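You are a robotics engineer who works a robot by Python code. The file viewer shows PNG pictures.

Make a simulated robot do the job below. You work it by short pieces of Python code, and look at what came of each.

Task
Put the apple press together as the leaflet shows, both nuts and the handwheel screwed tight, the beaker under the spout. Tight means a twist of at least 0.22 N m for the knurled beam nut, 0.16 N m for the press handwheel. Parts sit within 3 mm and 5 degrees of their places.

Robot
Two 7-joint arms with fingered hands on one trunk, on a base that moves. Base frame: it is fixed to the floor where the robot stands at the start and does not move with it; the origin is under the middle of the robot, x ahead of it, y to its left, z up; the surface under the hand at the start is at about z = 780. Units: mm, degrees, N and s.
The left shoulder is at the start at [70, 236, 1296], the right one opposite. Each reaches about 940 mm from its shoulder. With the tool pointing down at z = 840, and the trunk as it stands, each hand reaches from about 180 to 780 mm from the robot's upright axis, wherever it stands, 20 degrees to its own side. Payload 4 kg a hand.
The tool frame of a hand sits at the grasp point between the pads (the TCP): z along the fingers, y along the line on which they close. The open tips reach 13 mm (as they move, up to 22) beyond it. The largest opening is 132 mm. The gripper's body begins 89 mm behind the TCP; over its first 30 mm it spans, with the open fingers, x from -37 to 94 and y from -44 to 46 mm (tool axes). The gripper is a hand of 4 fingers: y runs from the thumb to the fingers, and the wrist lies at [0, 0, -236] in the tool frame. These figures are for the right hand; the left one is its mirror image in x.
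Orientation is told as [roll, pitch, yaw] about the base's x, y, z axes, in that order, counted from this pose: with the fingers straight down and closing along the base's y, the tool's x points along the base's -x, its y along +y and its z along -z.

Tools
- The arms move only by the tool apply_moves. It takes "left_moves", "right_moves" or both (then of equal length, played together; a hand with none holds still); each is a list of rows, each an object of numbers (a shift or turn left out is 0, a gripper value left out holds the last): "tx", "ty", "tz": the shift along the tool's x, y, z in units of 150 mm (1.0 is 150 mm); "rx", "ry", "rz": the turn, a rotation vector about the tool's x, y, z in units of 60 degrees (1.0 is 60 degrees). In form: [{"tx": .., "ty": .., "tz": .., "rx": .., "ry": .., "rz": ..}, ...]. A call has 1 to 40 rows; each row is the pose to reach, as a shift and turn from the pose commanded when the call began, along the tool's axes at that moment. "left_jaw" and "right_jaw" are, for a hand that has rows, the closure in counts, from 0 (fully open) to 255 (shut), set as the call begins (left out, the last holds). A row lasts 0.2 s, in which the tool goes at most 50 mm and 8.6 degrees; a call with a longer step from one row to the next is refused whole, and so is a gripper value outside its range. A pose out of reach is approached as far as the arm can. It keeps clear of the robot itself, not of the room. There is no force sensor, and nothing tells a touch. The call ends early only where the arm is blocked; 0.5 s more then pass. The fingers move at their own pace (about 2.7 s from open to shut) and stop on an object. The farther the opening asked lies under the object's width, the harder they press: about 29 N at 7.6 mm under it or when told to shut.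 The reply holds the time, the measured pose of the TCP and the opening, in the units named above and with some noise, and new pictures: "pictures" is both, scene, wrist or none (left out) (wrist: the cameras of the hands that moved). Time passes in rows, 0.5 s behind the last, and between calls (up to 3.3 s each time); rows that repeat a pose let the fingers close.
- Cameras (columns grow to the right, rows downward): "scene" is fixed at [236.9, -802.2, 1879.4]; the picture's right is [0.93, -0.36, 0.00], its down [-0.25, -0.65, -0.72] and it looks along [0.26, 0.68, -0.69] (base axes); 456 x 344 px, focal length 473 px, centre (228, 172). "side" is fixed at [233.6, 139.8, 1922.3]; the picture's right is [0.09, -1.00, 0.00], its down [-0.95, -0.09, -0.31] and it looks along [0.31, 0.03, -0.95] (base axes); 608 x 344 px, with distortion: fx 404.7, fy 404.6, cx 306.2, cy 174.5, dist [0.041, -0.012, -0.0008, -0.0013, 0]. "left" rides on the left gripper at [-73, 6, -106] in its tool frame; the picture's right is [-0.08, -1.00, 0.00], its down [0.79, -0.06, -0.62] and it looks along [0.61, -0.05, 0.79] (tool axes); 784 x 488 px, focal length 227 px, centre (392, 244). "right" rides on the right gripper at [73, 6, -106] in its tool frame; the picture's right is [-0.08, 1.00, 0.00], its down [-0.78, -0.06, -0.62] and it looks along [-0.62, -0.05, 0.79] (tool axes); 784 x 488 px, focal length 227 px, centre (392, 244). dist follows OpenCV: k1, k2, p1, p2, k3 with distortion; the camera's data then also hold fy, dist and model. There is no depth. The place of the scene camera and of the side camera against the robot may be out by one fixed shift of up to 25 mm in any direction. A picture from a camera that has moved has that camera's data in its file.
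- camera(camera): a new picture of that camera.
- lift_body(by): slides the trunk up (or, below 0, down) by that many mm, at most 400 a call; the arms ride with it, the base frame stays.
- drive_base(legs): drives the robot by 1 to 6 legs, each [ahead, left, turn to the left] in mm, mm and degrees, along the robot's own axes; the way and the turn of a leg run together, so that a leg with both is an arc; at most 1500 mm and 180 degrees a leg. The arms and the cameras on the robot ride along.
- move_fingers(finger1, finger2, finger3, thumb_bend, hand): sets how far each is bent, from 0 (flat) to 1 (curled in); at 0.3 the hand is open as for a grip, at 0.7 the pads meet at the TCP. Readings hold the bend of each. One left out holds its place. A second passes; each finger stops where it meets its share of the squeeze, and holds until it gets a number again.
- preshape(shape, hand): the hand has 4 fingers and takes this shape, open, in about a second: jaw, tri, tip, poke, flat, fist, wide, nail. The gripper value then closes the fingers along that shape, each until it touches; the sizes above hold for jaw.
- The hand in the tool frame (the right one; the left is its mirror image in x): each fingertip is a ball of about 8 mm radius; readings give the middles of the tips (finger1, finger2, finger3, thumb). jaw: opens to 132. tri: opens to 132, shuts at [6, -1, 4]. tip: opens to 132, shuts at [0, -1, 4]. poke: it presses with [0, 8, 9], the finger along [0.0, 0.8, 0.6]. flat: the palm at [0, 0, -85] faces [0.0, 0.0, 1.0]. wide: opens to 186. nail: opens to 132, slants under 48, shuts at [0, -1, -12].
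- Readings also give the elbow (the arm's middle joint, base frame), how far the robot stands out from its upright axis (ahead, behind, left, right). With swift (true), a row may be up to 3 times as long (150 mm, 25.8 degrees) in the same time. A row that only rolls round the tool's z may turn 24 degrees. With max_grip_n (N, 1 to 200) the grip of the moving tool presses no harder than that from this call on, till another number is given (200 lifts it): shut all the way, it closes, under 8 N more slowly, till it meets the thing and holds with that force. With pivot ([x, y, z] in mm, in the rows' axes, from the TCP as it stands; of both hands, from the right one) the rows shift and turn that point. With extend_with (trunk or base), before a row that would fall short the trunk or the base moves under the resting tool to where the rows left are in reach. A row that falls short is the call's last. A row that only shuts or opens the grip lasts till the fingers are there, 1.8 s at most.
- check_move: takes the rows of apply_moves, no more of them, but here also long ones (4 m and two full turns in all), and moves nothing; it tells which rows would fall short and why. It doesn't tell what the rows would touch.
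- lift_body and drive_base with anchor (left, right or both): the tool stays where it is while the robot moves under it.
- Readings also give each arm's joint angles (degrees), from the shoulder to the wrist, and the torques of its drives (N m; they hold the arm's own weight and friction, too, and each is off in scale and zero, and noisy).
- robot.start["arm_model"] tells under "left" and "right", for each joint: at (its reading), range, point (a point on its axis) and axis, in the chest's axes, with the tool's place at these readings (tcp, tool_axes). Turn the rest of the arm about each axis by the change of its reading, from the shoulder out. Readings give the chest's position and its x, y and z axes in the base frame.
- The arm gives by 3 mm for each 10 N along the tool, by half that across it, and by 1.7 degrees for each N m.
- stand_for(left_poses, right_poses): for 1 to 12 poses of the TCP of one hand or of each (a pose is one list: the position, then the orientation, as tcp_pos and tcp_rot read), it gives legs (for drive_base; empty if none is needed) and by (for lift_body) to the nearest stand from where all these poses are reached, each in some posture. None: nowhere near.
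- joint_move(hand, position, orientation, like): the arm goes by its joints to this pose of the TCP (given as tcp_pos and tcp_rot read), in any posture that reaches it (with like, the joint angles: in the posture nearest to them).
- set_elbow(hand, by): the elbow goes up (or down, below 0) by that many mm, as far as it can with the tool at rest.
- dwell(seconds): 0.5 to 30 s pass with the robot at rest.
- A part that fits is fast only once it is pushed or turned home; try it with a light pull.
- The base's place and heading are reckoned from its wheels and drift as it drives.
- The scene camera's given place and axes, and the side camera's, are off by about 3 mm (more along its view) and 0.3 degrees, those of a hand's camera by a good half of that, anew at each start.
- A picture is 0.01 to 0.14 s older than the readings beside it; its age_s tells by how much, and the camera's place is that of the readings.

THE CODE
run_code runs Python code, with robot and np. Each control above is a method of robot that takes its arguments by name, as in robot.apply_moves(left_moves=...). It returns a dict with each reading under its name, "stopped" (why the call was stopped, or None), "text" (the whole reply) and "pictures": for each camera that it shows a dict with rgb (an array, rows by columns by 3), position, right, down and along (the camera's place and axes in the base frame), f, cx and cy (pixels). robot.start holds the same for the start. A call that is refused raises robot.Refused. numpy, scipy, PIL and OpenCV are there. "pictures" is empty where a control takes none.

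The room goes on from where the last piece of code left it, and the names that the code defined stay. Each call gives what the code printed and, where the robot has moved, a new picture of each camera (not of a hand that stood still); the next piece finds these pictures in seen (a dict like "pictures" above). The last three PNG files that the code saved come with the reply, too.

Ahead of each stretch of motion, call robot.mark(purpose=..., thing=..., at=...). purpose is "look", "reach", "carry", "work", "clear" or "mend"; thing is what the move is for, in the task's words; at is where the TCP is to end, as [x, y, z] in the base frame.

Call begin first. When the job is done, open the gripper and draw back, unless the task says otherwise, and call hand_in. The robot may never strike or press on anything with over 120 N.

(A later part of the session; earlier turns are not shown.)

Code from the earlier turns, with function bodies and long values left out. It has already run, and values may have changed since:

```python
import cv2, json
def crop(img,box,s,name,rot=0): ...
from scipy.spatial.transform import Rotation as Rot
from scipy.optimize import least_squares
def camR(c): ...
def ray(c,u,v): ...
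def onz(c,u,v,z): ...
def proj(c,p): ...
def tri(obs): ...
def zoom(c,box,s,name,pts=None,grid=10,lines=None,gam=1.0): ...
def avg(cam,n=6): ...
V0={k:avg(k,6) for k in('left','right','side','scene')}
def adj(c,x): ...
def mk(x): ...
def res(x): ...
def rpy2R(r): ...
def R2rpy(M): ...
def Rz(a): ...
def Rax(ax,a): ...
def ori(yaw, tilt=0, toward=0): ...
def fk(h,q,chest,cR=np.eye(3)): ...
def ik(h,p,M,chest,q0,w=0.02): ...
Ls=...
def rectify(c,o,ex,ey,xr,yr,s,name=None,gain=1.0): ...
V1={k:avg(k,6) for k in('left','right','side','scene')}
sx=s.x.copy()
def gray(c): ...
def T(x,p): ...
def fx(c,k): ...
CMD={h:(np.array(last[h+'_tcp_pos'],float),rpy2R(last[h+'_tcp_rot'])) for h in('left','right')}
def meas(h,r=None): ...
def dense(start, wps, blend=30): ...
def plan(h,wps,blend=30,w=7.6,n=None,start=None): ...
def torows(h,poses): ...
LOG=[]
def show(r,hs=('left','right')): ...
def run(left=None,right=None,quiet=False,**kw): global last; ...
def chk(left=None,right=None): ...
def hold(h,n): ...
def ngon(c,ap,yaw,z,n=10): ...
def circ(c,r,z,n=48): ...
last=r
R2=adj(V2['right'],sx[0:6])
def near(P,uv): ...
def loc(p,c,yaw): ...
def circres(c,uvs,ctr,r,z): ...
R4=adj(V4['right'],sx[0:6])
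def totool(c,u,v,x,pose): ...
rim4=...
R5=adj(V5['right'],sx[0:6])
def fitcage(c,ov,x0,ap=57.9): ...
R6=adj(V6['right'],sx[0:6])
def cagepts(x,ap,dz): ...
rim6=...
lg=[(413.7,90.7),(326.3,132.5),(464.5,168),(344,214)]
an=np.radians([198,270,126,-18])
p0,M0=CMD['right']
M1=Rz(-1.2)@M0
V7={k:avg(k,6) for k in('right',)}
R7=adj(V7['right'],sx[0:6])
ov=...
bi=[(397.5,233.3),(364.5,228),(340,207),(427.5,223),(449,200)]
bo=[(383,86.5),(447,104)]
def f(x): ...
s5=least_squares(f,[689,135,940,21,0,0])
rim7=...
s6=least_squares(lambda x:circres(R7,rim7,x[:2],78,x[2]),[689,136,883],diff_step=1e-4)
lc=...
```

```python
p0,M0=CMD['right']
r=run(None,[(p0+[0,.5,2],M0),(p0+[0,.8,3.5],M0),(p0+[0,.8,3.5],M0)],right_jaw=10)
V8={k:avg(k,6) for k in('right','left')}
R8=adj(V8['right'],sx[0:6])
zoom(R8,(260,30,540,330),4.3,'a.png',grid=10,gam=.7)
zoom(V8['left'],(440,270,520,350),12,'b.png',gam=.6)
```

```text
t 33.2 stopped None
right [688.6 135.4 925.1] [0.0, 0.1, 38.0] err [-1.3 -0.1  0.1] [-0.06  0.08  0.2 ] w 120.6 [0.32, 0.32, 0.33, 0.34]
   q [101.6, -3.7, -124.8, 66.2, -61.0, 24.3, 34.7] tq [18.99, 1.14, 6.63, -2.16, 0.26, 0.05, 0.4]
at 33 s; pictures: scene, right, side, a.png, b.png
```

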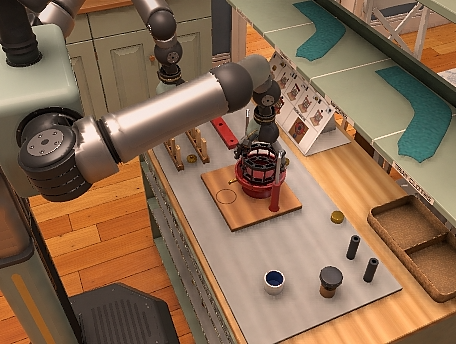

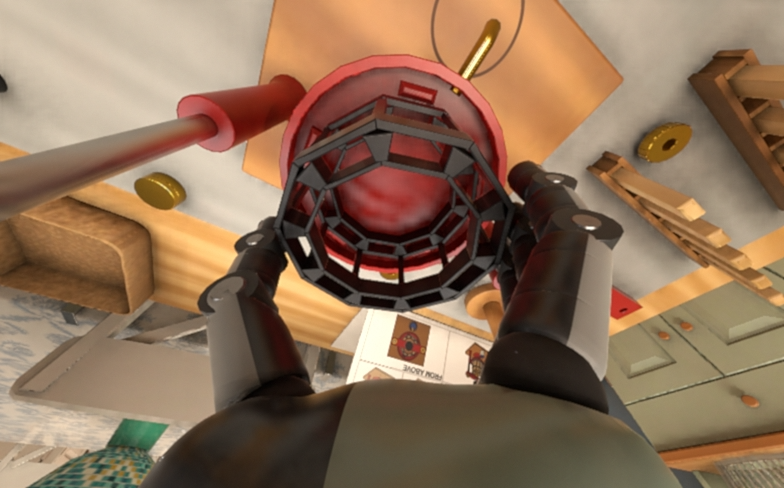

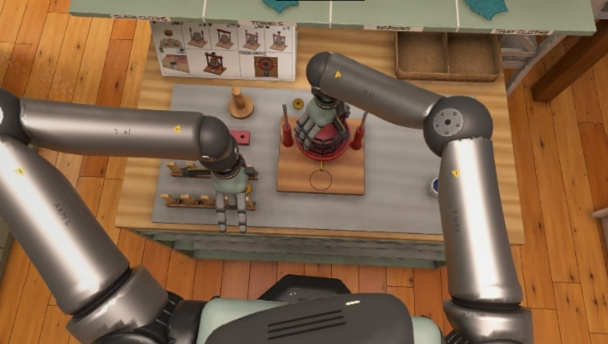

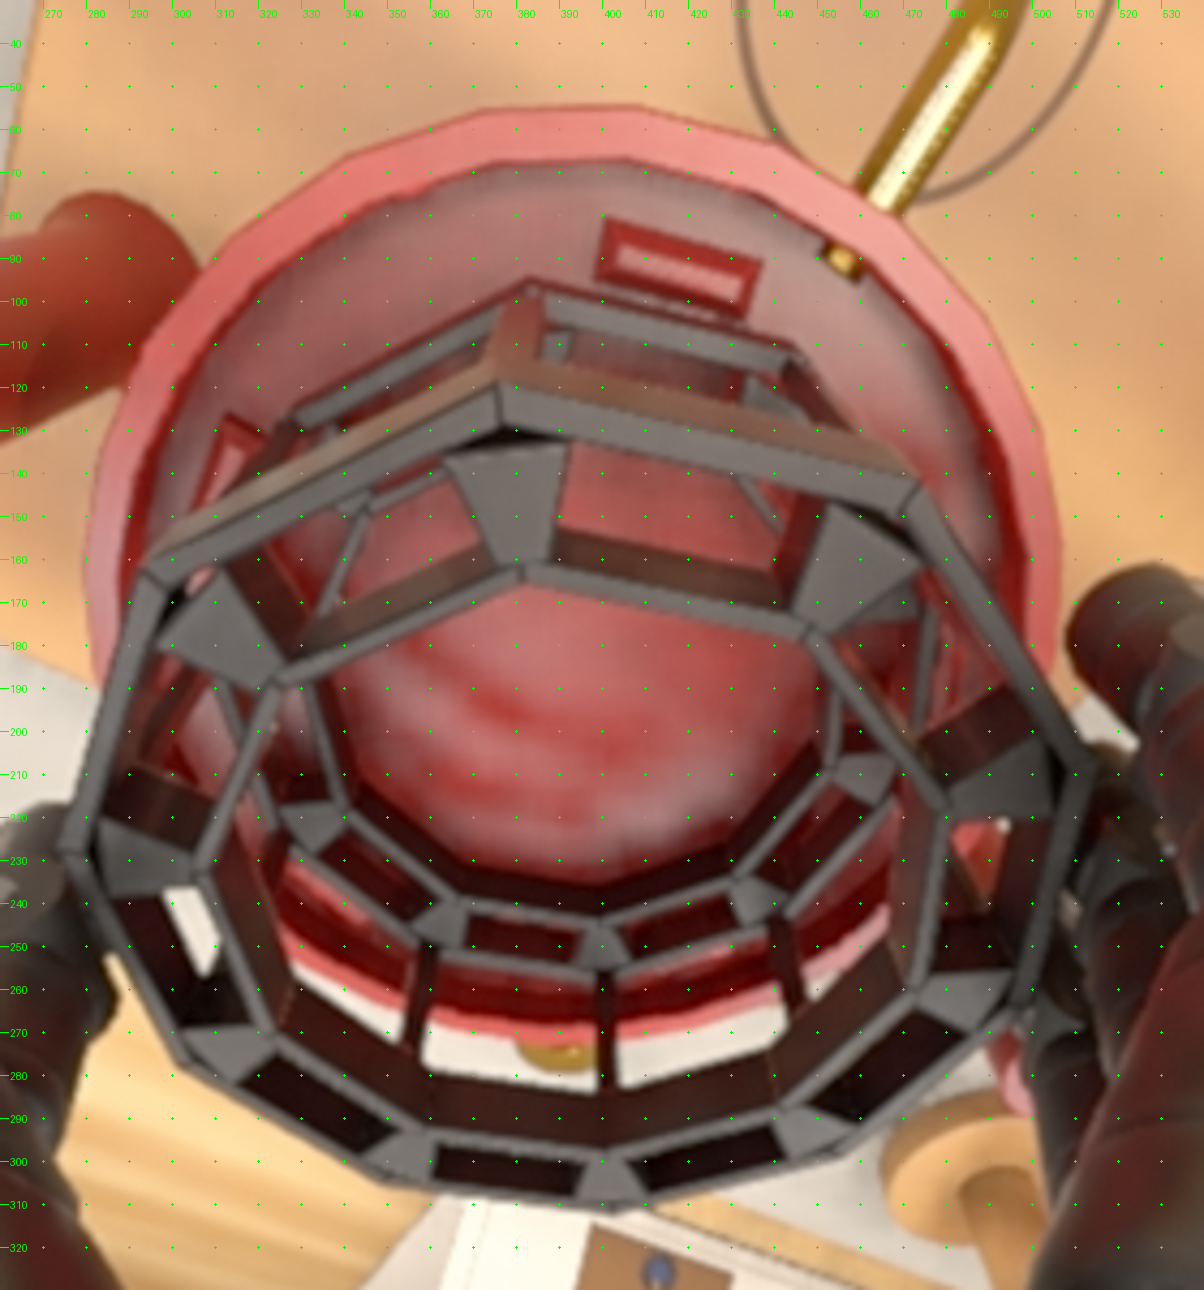

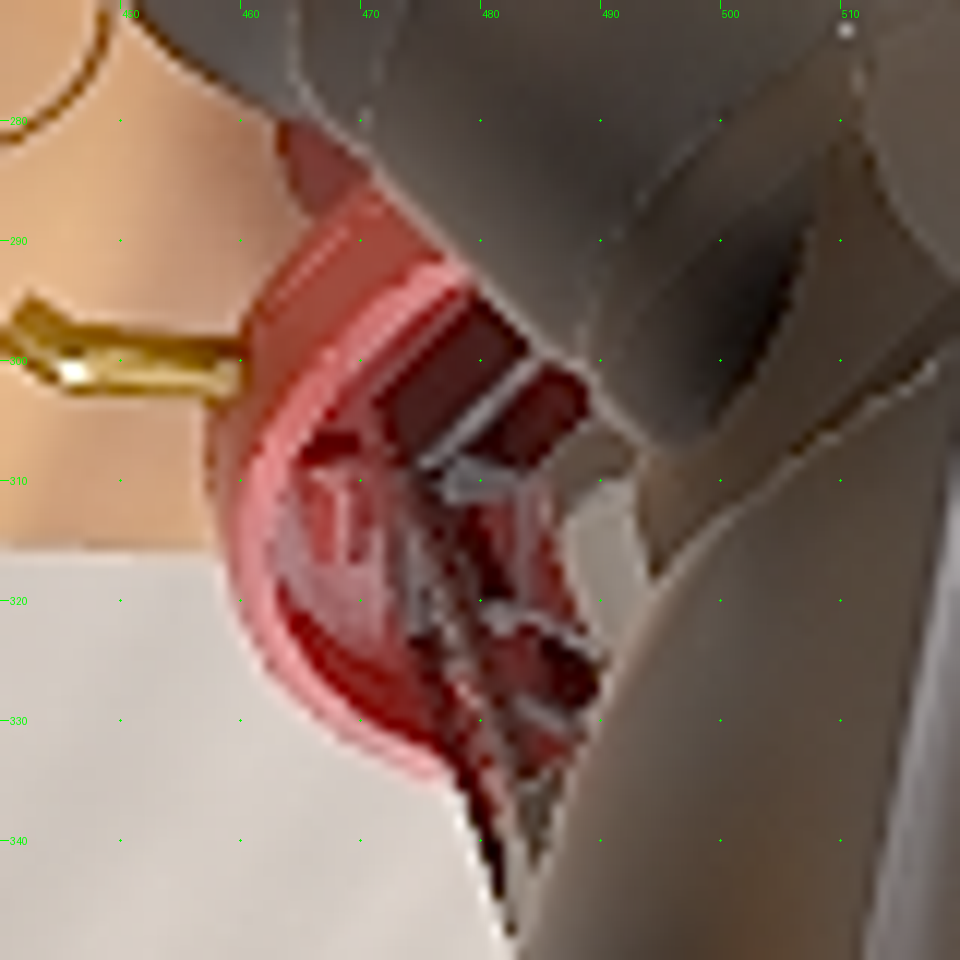

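```python
ov=[(375.5,120),(474,142),(514.5,207),(500,263),(456,298.5),(401.5,312),(347.5,305),(301,277.5),(273.5,228),(292,162)]
bi=[(399,236.5),(366,231.5),(342,211),(428.5,226.5),(449.5,203)];bo=[(382.5,94),(445.5,110.5)]
def f(x): return np.concatenate([near(proj(R8,cagepts(x,57.9,0)),np.array(u)) for u in ov]+[near(proj(R8,cagepts(x,41.6,-63.3)),np.array(u)) for u in bi]+[near(proj(R8,cagepts(x,57.9,-63.3)),np.array(u)) for u in bo])
s5=least_squares(f,[689,135,940,21,0,0]);print(s5.x,s5.fun,'foot',cagepts(s5.x,57.9,-63.3).mean(0),cagepts(s5.x,57.9,-63.3)[:,2])
rim8=[(279,160),(282,134.5),(294,109),(314,84.5),(341,66),(373.5,55),(409,54),(441.5,63),(489,104),(502.5,130),(507,157),(326,249),(345,262),(375,271),(410,271.5),(438,264),(466,244.5)]
s6=least_squares(lambda x:circres(R8,rim8,x[:2],78,x[2]),[689,136,883],diff_step=1e-4);print(s6.x,s6.fun)
print(last['right_fingertips'])
```

```text
[690.71 138.18 937.79  21.74  -1.09   1.99] [ 0.43 -0.56 -0.06  0.44  0.28 -0.41 -1.34  1.13 -0.96  0.45  0.68 -0.    0.94  0.31 -0.2   0.4  -0.4  -0.42  0.21  0.05 -0.52  0.35  1.51  0.13  0.94  0.42
 -0.21  0.09 -0.48 -1.14 -0.09 -0.02 -0.52 -0.85] foot [688.52 136.98 874.53] [872.17 872.89 874.24 875.7  876.72 876.9  876.18 874.83 873.37 872.35]
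[688.45 136.65 881.43] [ 0.5   1.26  0.08 -0.33 -0.65 -0.37 -0.02  0.18 -0.38  0.64  0.27 -1.68  0.13  0.31  0.69  0.87 -1.5 ]
[[23.0, 70.7, 5.2], [0.7, 71.5, 5.5], [-22.4, 69.9, 6.6], [-0.4, -70.3, 3.9]]
at 33 s; pictures: none, as the robot has not moved
```

```python
for r_ in LOG:
    h='right';p,M,_,_=fk(h,r_[h+'_joint angles'],np.array(r_['chest position']),np.array(r_['chest axes']).T)
    print(r_['time_s'],r_[h+'_tcp_pos'],p,np.array(r_[h+'_tcp_pos'])-p,r_['chest position'],r_['chest axes'][0],r_['robot x, y, heading'])
def lugbox(c,ang,z0,h,r0=58,r1=65,w=11):
    Q=[[r0,-w],[r0,w],[r1,w],[r1,-w],[r0,-w]]
    return [np.array([Rz(ang)@[a,b,0]+[c[0],c[1],z] for a,b in Q]) for z in(z0,z0+h)]
ls=sum([lugbox([688.3,136.2],a,872,6) for a in(201,273,345,57,129)],[])
zoom(R4,(300,60,490,240),7,'a.png',lines=ls,gam=.7)
zoom(R2,(665,250,735,295),16,'b.png',lines=ls,gam=.7)
zoom(R8,(275,70,400,200),9,'c.png',gam=.6)
```

```text
8.9 [695.8, -101.7, 915.3] [ 692.16 -101.71  917.45] [ 3.64  0.01 -2.15] [93.0, 122.3, 1294.8] [1.0, 0.001, -0.0037] [90.5, 122.6, 0.1]
10.7 [643.0, -113.7, 853.9] [ 640.6  -113.77  856.05] [ 2.4   0.07 -2.15] [93.1, 122.1, 1294.8] [1.0, 0.0009, -0.0038] [90.5, 122.6, 0.1]
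11.8 [645.4, -113.4, 853.9] [ 642.43 -112.75  855.3 ] [ 2.97 -0.65 -1.4 ] [92.9, 122.3, 1294.7] [1.0, 0.001, -0.0037] [90.5, 122.6, 0.1]
17.0 [687.2, 135.0, 962.5] [683.71 133.35 964.5 ] [ 3.49  1.65 -2.  ] [93.3, 122.5, 1295.0] [1.0, 0.001, -0.0038] [90.5, 122.6, 0.1]
21.0 [642.9, -114.6, 893.9] [ 640.27 -116.81  897.92] [ 2.63  2.21 -4.02] [93.8, 121.3, 1295.9] [1.0, 0.001, -0.0037] [90.5, 122.6, 0.1]
22.5 [646.6, -118.9, 842.5] [ 643.27 -119.41  844.85] [ 3.33  0.51 -2.35] [93.9, 121.3, 1295.9] [1.0, 0.001, -0.0037] [90.5, 122.6, 0.1]
24.4 [645.1, -117.3, 842.7] [ 644.07 -118.24  845.23] [ 1.03  0.94 -2.53] [94.0, 121.3, 1295.9] [1.0, 0.001, -0.0038] [90.5, 122.6, 0.1]
26.0 [645.0, -114.9, 911.5] [ 643.52 -117.84  915.03] [ 1.48  2.94 -3.53] [94.1, 121.2, 1296.0] [1.0, 0.001, -0.0039] [90.5, 122.6, 0.1]
30.9 [689.4, 135.3, 943.0] [685.59 134.97 946.01] [ 3.81  0.33 -3.01] [93.3, 123.6, 1293.4] [1.0, 0.001, -0.0041] [90.5, 122.6, 0.1]
32.1 [690.1, 135.9, 925.8] [686.67 135.98 927.25] [ 3.43 -0.08 -1.45] [93.1, 123.8, 1293.6] [1.0, 0.0011, -0.0039] [90.5, 122.6, 0.1]
33.2 [688.6, 135.4, 925.1] [685.2  134.75 927.24] [ 3.4   0.65 -2.14] [93.1, 123.5, 1293.4] [1.0, 0.0009, -0.0039] [90.4, 122.6, 0.1]
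at 33 s; pictures: a.png, b.png, c.png
```

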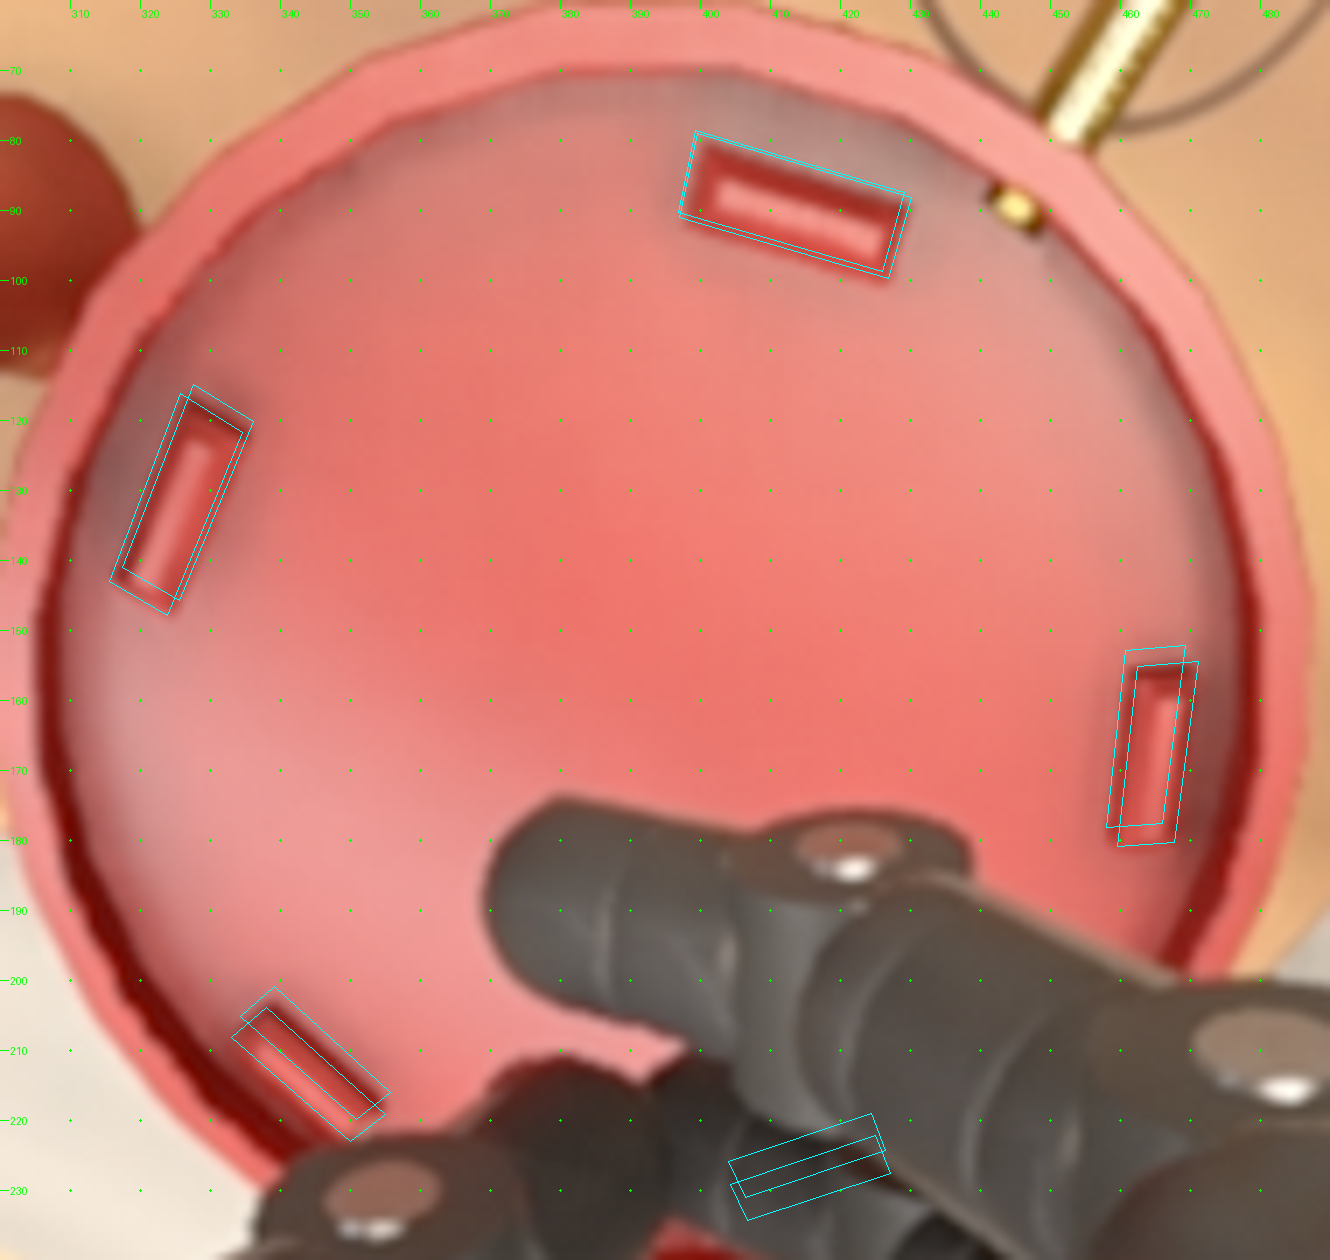

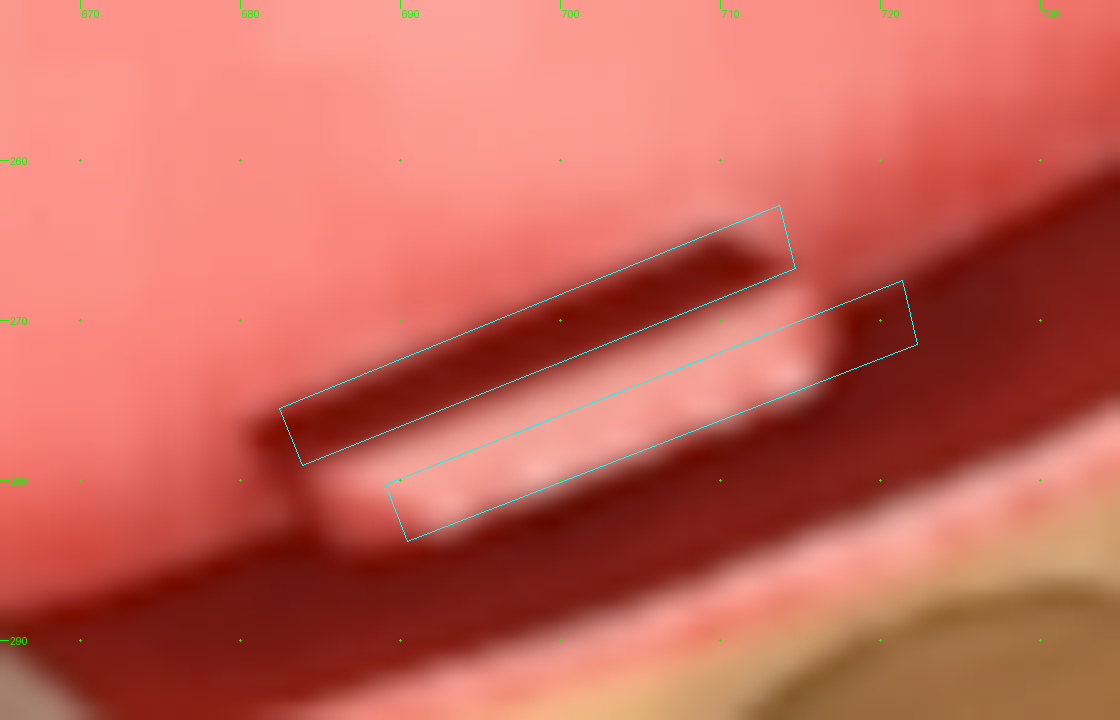

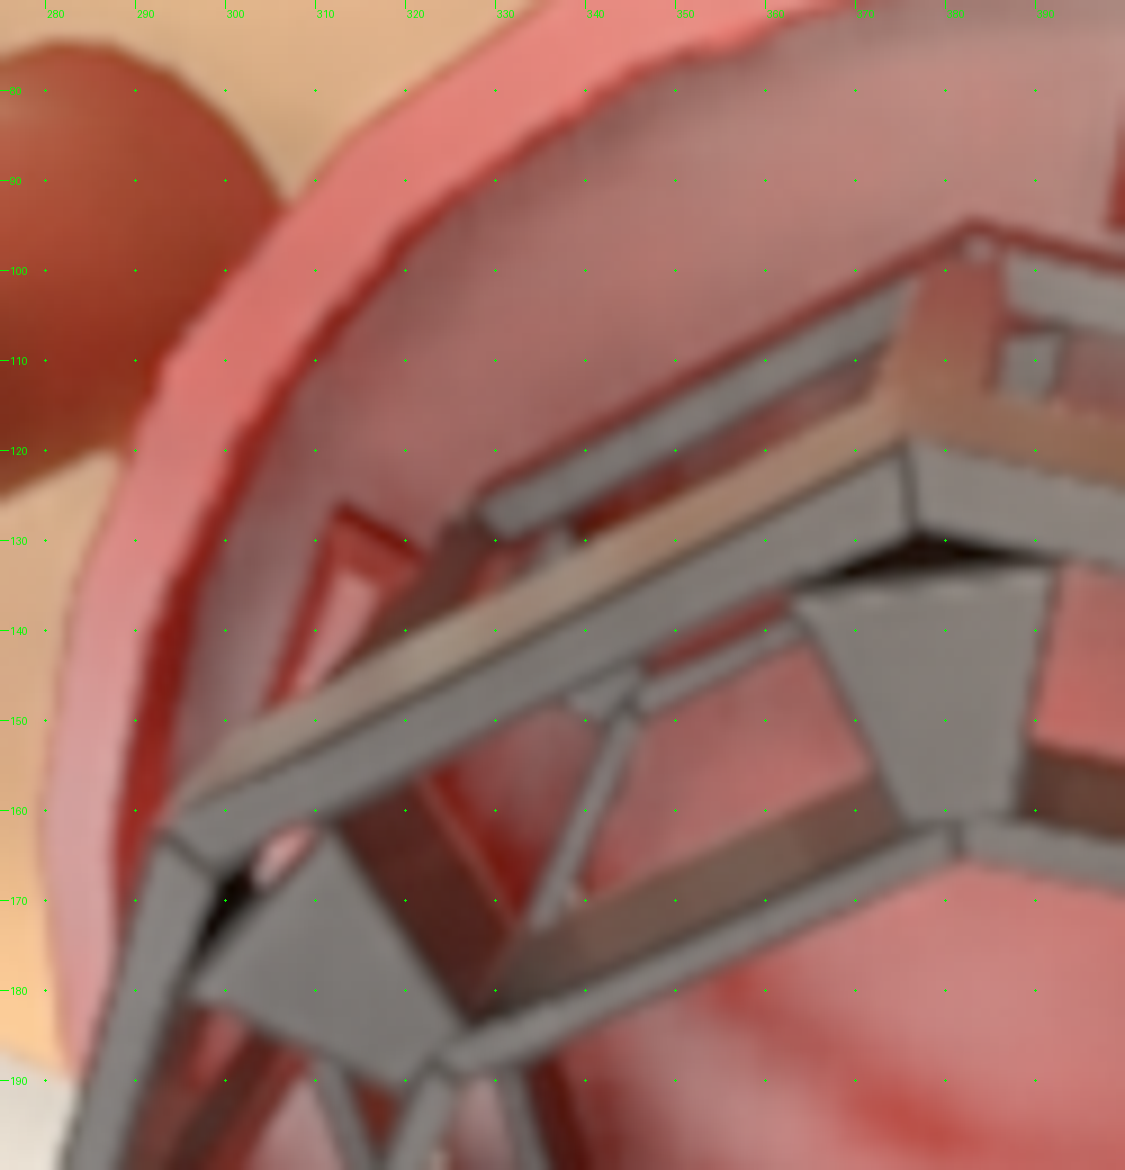

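```python
V9={k:avg(k,4) for k in('right','left')}
print(V9['right']['age_s'],V9['right']['position'],V8['right']['position'],np.abs(V9['right']['rgb']-V8['right']['rgb']).mean())
R9=adj(V9['right'],sx[0:6])
zoom(R9,(260,30,540,330),4.3,'a.png',grid=10,gam=.7)
```

```text
0.054 [ 627.8   96.1 1030.9] [ 627.8   96.1 1030.9] 1.225927213440021
at 33 s; pictures: a.png
```

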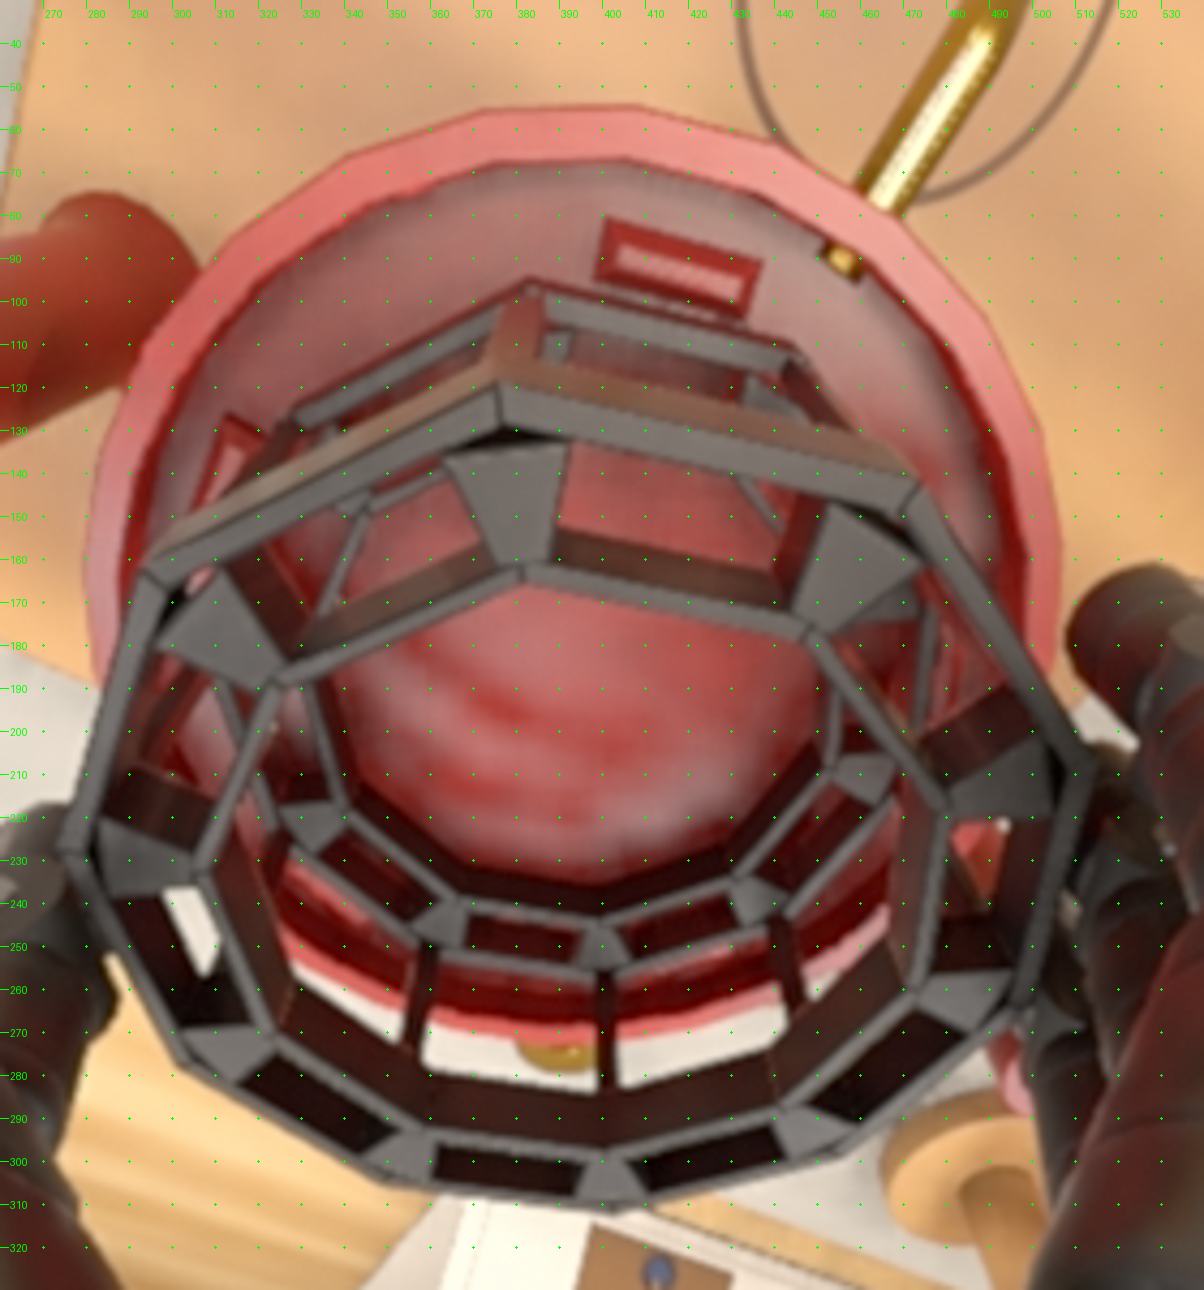

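```python
def fit6(c,ov,bi,bo,x0,H=63.3,ao=57.9,ai=41.6):
    f=lambda x: np.concatenate([near(proj(c,cagepts(x,ao,0)),np.array(u)) for u in ov]+[near(proj(c,cagepts(x,ai,-H)),np.array(u)) for u in bi]+[near(proj(c,cagepts(x,ao,-H)),np.array(u)) for u in bo])
    s_=least_squares(f,x0);return s_.x,s_.fun
print(fit6(R5,[(379.5,95.5),(446,113.3),(478,163),(470.5,214),(439,247.5),(396,260),(353,252.5),(318.5,225),(302.5,178),(321.5,124)],[(395,206.5),(369.5,202),(348.5,185),(420,198),(437,178)],[(382.5,87),(431,99.5)],[645,-116,854,-3,0,0]))
robot.mark(purpose="clear",thing="the basket cage",at=[690,135,975])
p0,M0=CMD['right']
r=run(None,plan('right',[(p0+[1,1,8],M0,6),(p0+[1,1,50],M0,20)]),right_jaw=0)
V9={k:avg(k,4) for k in('right','left')}
R9=adj(V9['right'],sx[0:6])
zoom(R9,(280,50,510,280),5.5,'a.png',grid=10,gam=.7)
zoom(V9['left'],(440,270,520,350),12,'b.png',gam=.6)
```

```text
(array([ 645.  , -116.57,  854.78,   -3.11,    0.11,   -0.05]), array([ 0.59, -0.64, -0.62, -0.59, -0.54,  0.3 , -0.31,  0.01, -0.36,  0.12,  0.79,  0.6 ,  0.79,  0.58, -0.42, -0.01, -0.52,  0.18,  0.09,  0.87, -0.13,
        1.16, -0.17,  0.37,  1.34, -1.51, -0.57,  0.51, -1.16, -1.59,  1.44, -0.41, -0.13,  0.19]))
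t 34.8 stopped None
right [688.5 138.3 975.6] [0.0, 0.1, 38.0] err [-2.4  1.8  0.6] [-0.06  0.08  0.2 ] w 131.0 [0.3, 0.3, 0.3, 0.3]
   q [107.3, -3.3, -123.7, 68.3, -63.1, 28.4, 35.3] tq [19.24, 1.45, 5.92, -3.1, 0.13, 0.09, 0.22]
at 35 s; pictures: scene, right, side, a.png, b.png
```

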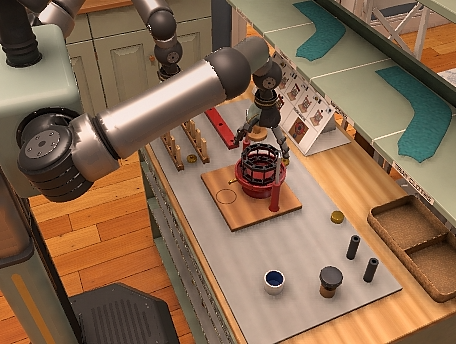

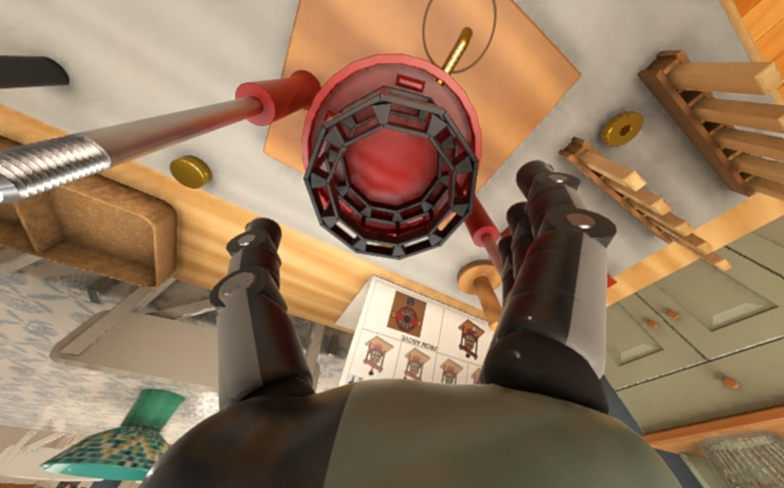

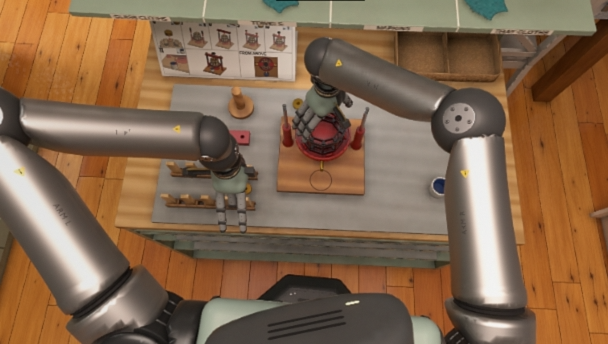

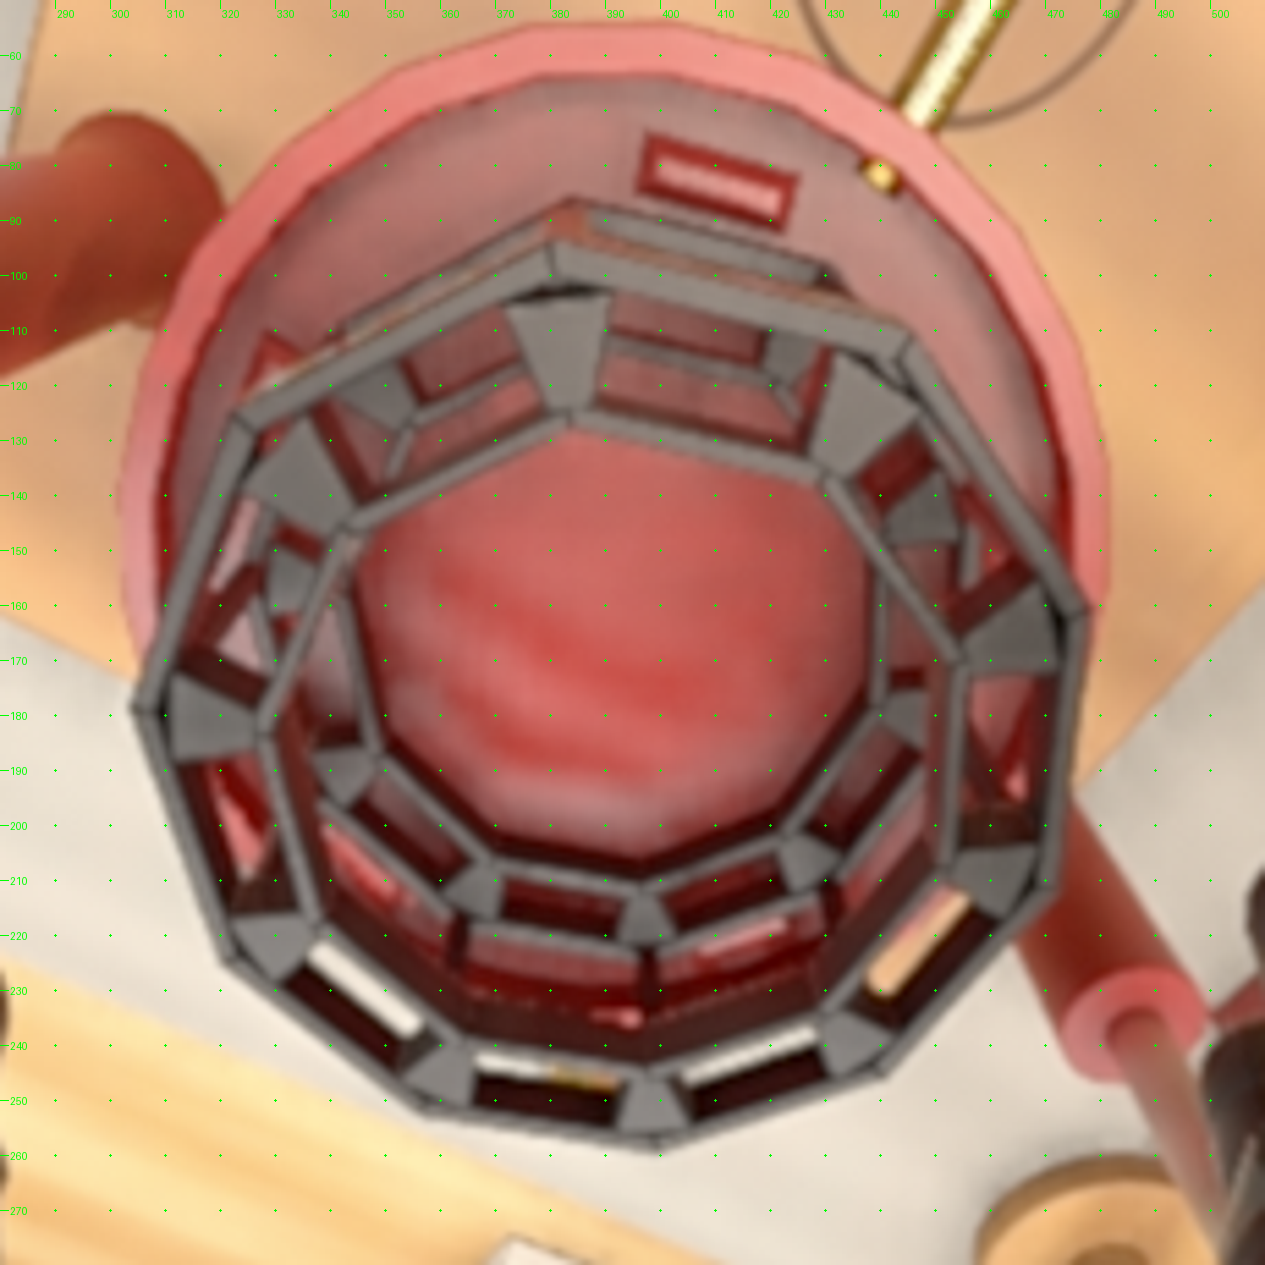

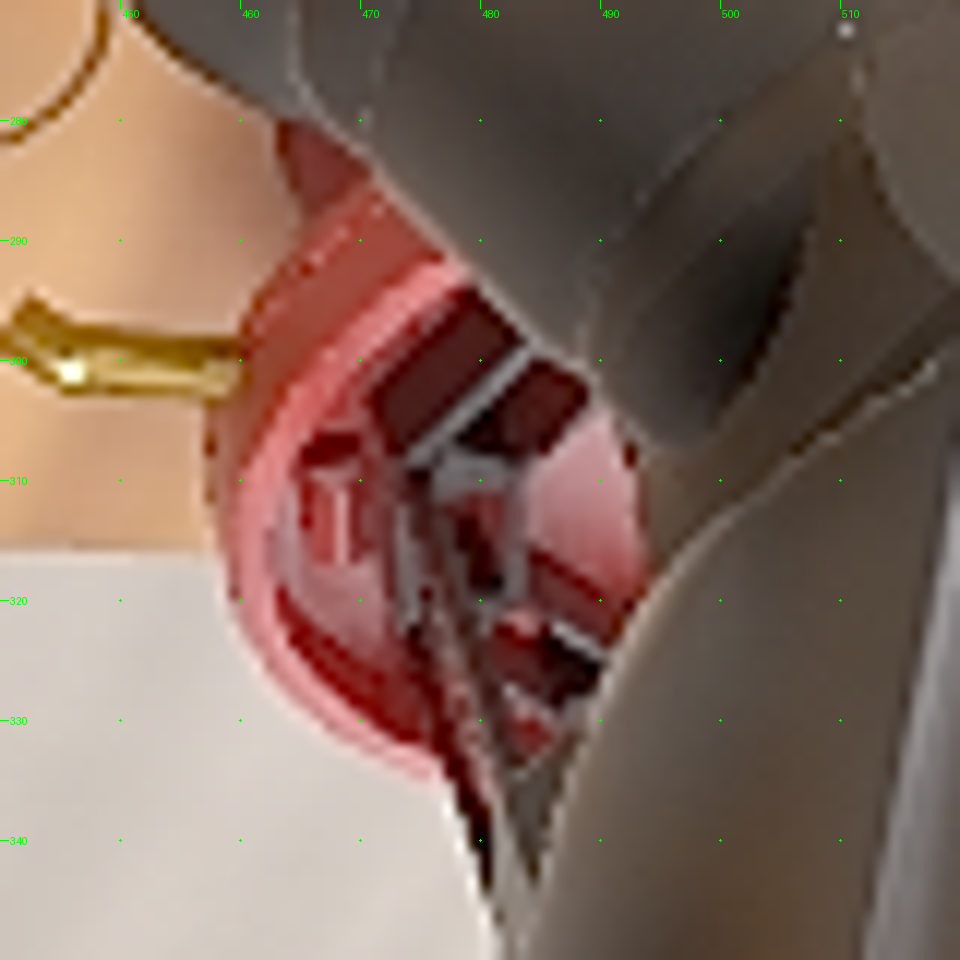

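```python
ov=[(379.7,93.5),(445.5,110.5),(478.5,160.5),(472.3,211.5),(441.5,245.5),(399,259.3),(356.5,252.3),(320.5,225),(303.7,178.5),(322,124.5)]
bi=[(396.5,205.5),(370.5,201.5),(349.5,186),(421.5,197),(438,177)];bo=[(383,85.5),(430,97.5)]
x,fr=fit6(R9,ov,bi,bo,[689,136,936,21,0,0]);print(x,fr,cagepts(x,57.9,-63.3).mean(0))
rim9=[(301.3,143),(305,120),(315,97.5),(330.5,78),(351,62.5),(377,54.3),(404,54),(429,61),(466,94.5),(478,118),(482,142.5)]
s6=least_squares(lambda x:circres(R9,rim9,x[:2],78,882.5),[689,136],diff_step=1e-4);print(s6.x,s6.fun)
print([ (Rz(-201)@(onz(R9,u,v,874)-cagepts(x,57.9,-63.3).mean(0)))[:2] for u,v in[(397.3,73.7),(425.3,81.7),(422.5,92),(395.5,84.7),(383,85.5),(430,97.5)]])
print([ (Rz(-273)@(onz(R9,u,v,873)-cagepts(x,57.9,-63.3).mean(0)))[:2] for u,v in[(328.3,110.3),(335,114)]])
ls=sum([lugbox([686.8,136.2],a,872,5.5,58.3,65.3) for a in(201,273,345,57,129)],[])+[circ([686.8,136.2],77,884)]
zoom(R9,(280,50,510,280),5.5,'a.png',grid=10,gam=.7,lines=ls)
```

```text
[690.   137.08 935.96  21.83  -0.09  -0.15] [ 0.17  0.07 -0.01 -0.53  0.07 -0.35 -0.16 -0.13 -0.46  0.33  0.31  0.33 -0.27  0.53 -0.3   0.3  -0.24  0.23  0.1   0.46 -0.14  1.46  0.26  0.65  1.51 -2.37
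 -0.72  0.3  -1.16 -2.23  0.38  0.41  0.52  0.42] [690.16 136.98 872.66]
[689.12 136.07] [ 0.24 -0.02 -0.38 -0.33  0.44  0.   -0.01  0.39 -0.72  0.2   0.11]
[array([67.24, 11.07]), array([ 67.2 , -10.58]), array([ 60.56, -10.47]), array([60.47, 10.84]), array([57.9 , 19.97]), array([ 58.43, -17.23])]
[array([ 66.79, -11.94]), array([ 61.15, -12.25])]
at 35 s; pictures: a.png
```

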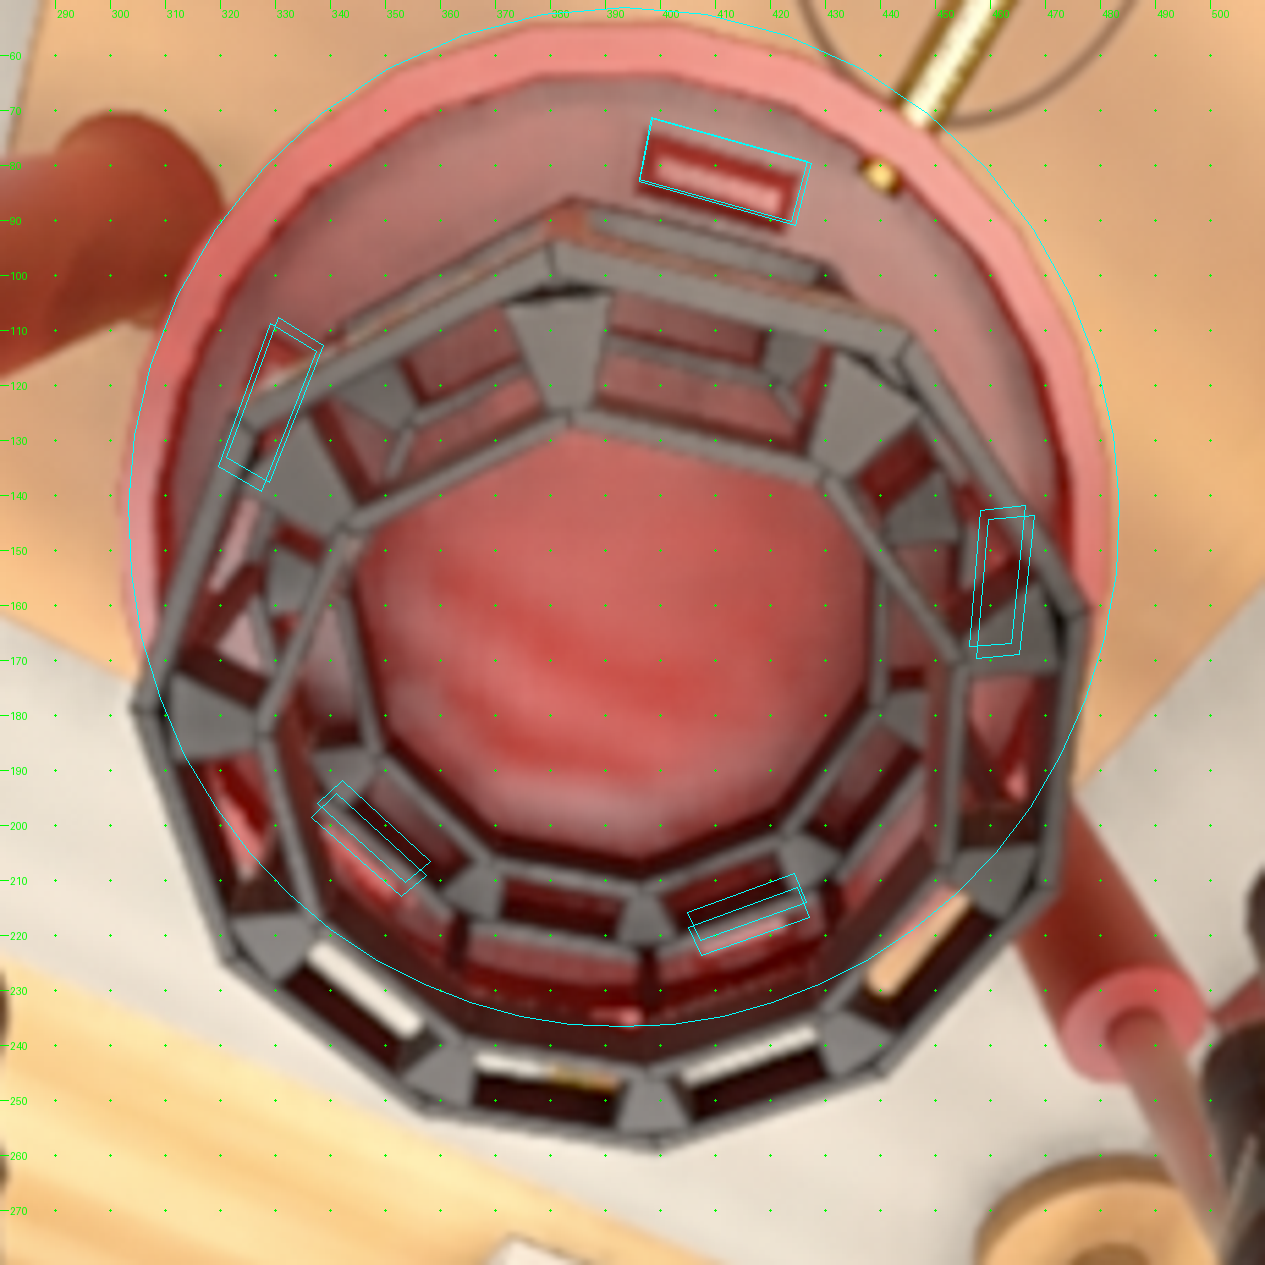

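```python
Lr=V9['left']
zoom(Lr,(370,0,560,195),6,'a.png',grid=10)
```

```text
at 35 s; pictures: a.png
```

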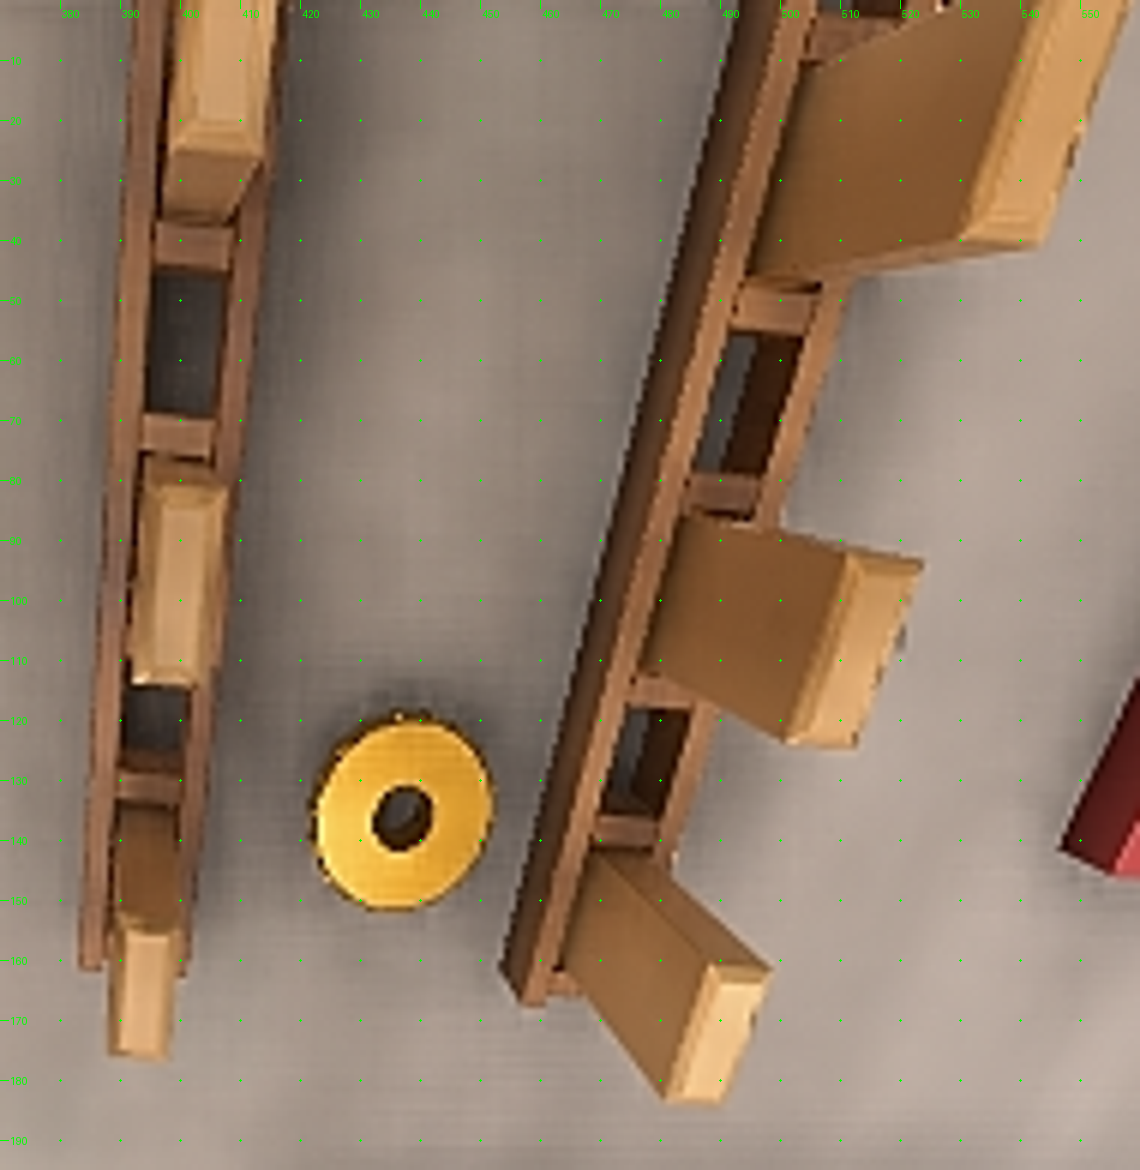

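```python
uv=np.array(Ls,np.float32)
uv2,ok,_=cv2.calcOpticalFlowPyrLK(gray(V0['left']),gray(V1['left']),uv-.5,None,winSize=(25,25),maxLevel=0);Ls1=uv2+.5
for i,u in((9,(393.7,165.3)),(8,(399.2,96)),(4,(489.2,172.3)),(3,(512,108.5))):
    print(i,tri([(V1['left'],*Ls1[i]),(Lr,*u)]),onz(Lr,*u,880),onz(V1['left'],*Ls1[i],880))
print([onz(Lr,u,v,879) for u,v in[(389.3,154),(399.7,154.3),(397.8,176.6),(387.8,176.2)]])
print([onz(Lr,u,v,879) for u,v in[(510.8,92),(523.8,93.5),(512.8,124.7),(500.7,124)]])
ST=np.array([onz(V1['left'],*u,880) for u in Ls1]);print(ST)
```

```text
9 (array([485.93, 330.07, 886.44]), [[0.1, 0.0], [0.0, -0.1]]) [486.24 327.78 880.  ] [483.64 328.58 880.  ]
8 (array([483.15, 381.55, 886.11]), [[-0.5, -0.1], [-0.2, 1.0]]) [483.4  381.67 880.  ] [480.85 380.48 880.  ]
4 (array([574.26, 333.46, 884.11]), [[-0.4, -0.1], [-0.3, 0.5]]) [576.26 332.66 880.  ] [573.94 332.02 880.  ]
3 (array([571.96, 384.98, 884.43]), [[-0.1, -0.0], [-0.1, 0.2]]) [574.05 384.8  880.  ] [571.67 384.6  880.  ]
[array([481.03, 337.02, 879.  ]), array([490.35, 337.95, 879.  ]), array([491.61, 317.21, 879.  ]), array([482.07, 316.38, 879.  ])]
[array([568.61, 395.1 , 879.  ]), array([579.04, 395.46, 879.  ]), array([580.48, 373.68, 879.  ]), array([570.23, 372.9 , 879.  ])]
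[[565.01 541.27 880.  ]
 [567.2  488.92 880.  ]
 [569.44 436.33 880.  ]
 [571.67 384.6  880.  ]
 [573.94 332.02 880.  ]
 [474.07 537.13 880.  ]
 [476.5  485.37 880.  ]
 [478.68 432.41 880.  ]
 [480.85 380.48 880.  ]
 [483.64 328.58 880.  ]]
at 35 s; pictures: none, as the robot has not moved
```

```python
robot.mark(purpose="reach",thing="the first stave (left hand); right hand draws back from the cage",at=[485,328,915])
wr=[([690,136,1085],ori(42)),([670,-20,1085],ori(65,8,85)),([660,-95,1010],ori(80,15,85))]
wl=[([485,328,955],ori(160)),([485,328,915],ori(183),25)]
n=max(len(plan('right',wr)),len(plan('left',wl)))
pr=plan('right',wr,n=n);pl=plan('left',wl,n=n)
chk(pl,pr)
r=run(pl,pr,left_jaw=188)
print(r['left_fingertips'])
A={k:avg(k,4) for k in('right','left')}
zoom(A['left'],(330,130,460,260),9,'a.png',grid=10)
zoom(A['right'],(320,200,500,380),7,'b.png',grid=10,gam=.7)
```

```text
every row is in reach
left fingertips at the last pose, as now bent (base frame): [[466.0, 224.0, 927.0], [485.0, 297.0, 910.0], [512.0, 227.0, 927.0], [482.0, 361.0, 911.0]]
right fingertips at the last pose, as now bent (base frame): [[582.0, -103.0, 1002.0], [585.0, -81.0, 1008.0], [589.0, -59.0, 1013.0], [733.0, -107.0, 1006.0]]
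t 38.9 stopped None
left [483.8 328.  914.2] [0.0, -0.2, -177.3] err [-1.2  0.  -0.8] [-0.01  0.2  -0.3 ] w 34.4 [0.02, 0.6, 0.02, 0.6]
   q [-66.4, 141.7, 45.4, 128.7, -55.8, -2.7, 84.9] tq [20.06, -0.15, 5.16, -1.07, 0.21, -0.08, 0.16]
right [ 658.6  -94.6 1010.8] [1.2, -14.8, 79.7] err [-1.4  0.4  0.8] [-0.16 -0.11 -0.16] w 131.0 [0.3, 0.3, 0.3, 0.3]
   q [115.1, 42.5, -124.8, 97.1, -57.1, 23.5, -23.5] tq [14.86, -3.65, 8.04, -0.74, 0.69, 0.17, 0.3]
[[-22.3, 100.8, -11.5], [0.5, 25.0, 5.2], [22.7, 100.5, -11.2], [0.3, -26.4, 3.1]]
at 39 s; pictures: scene, right, left, side, a.png, b.png
```

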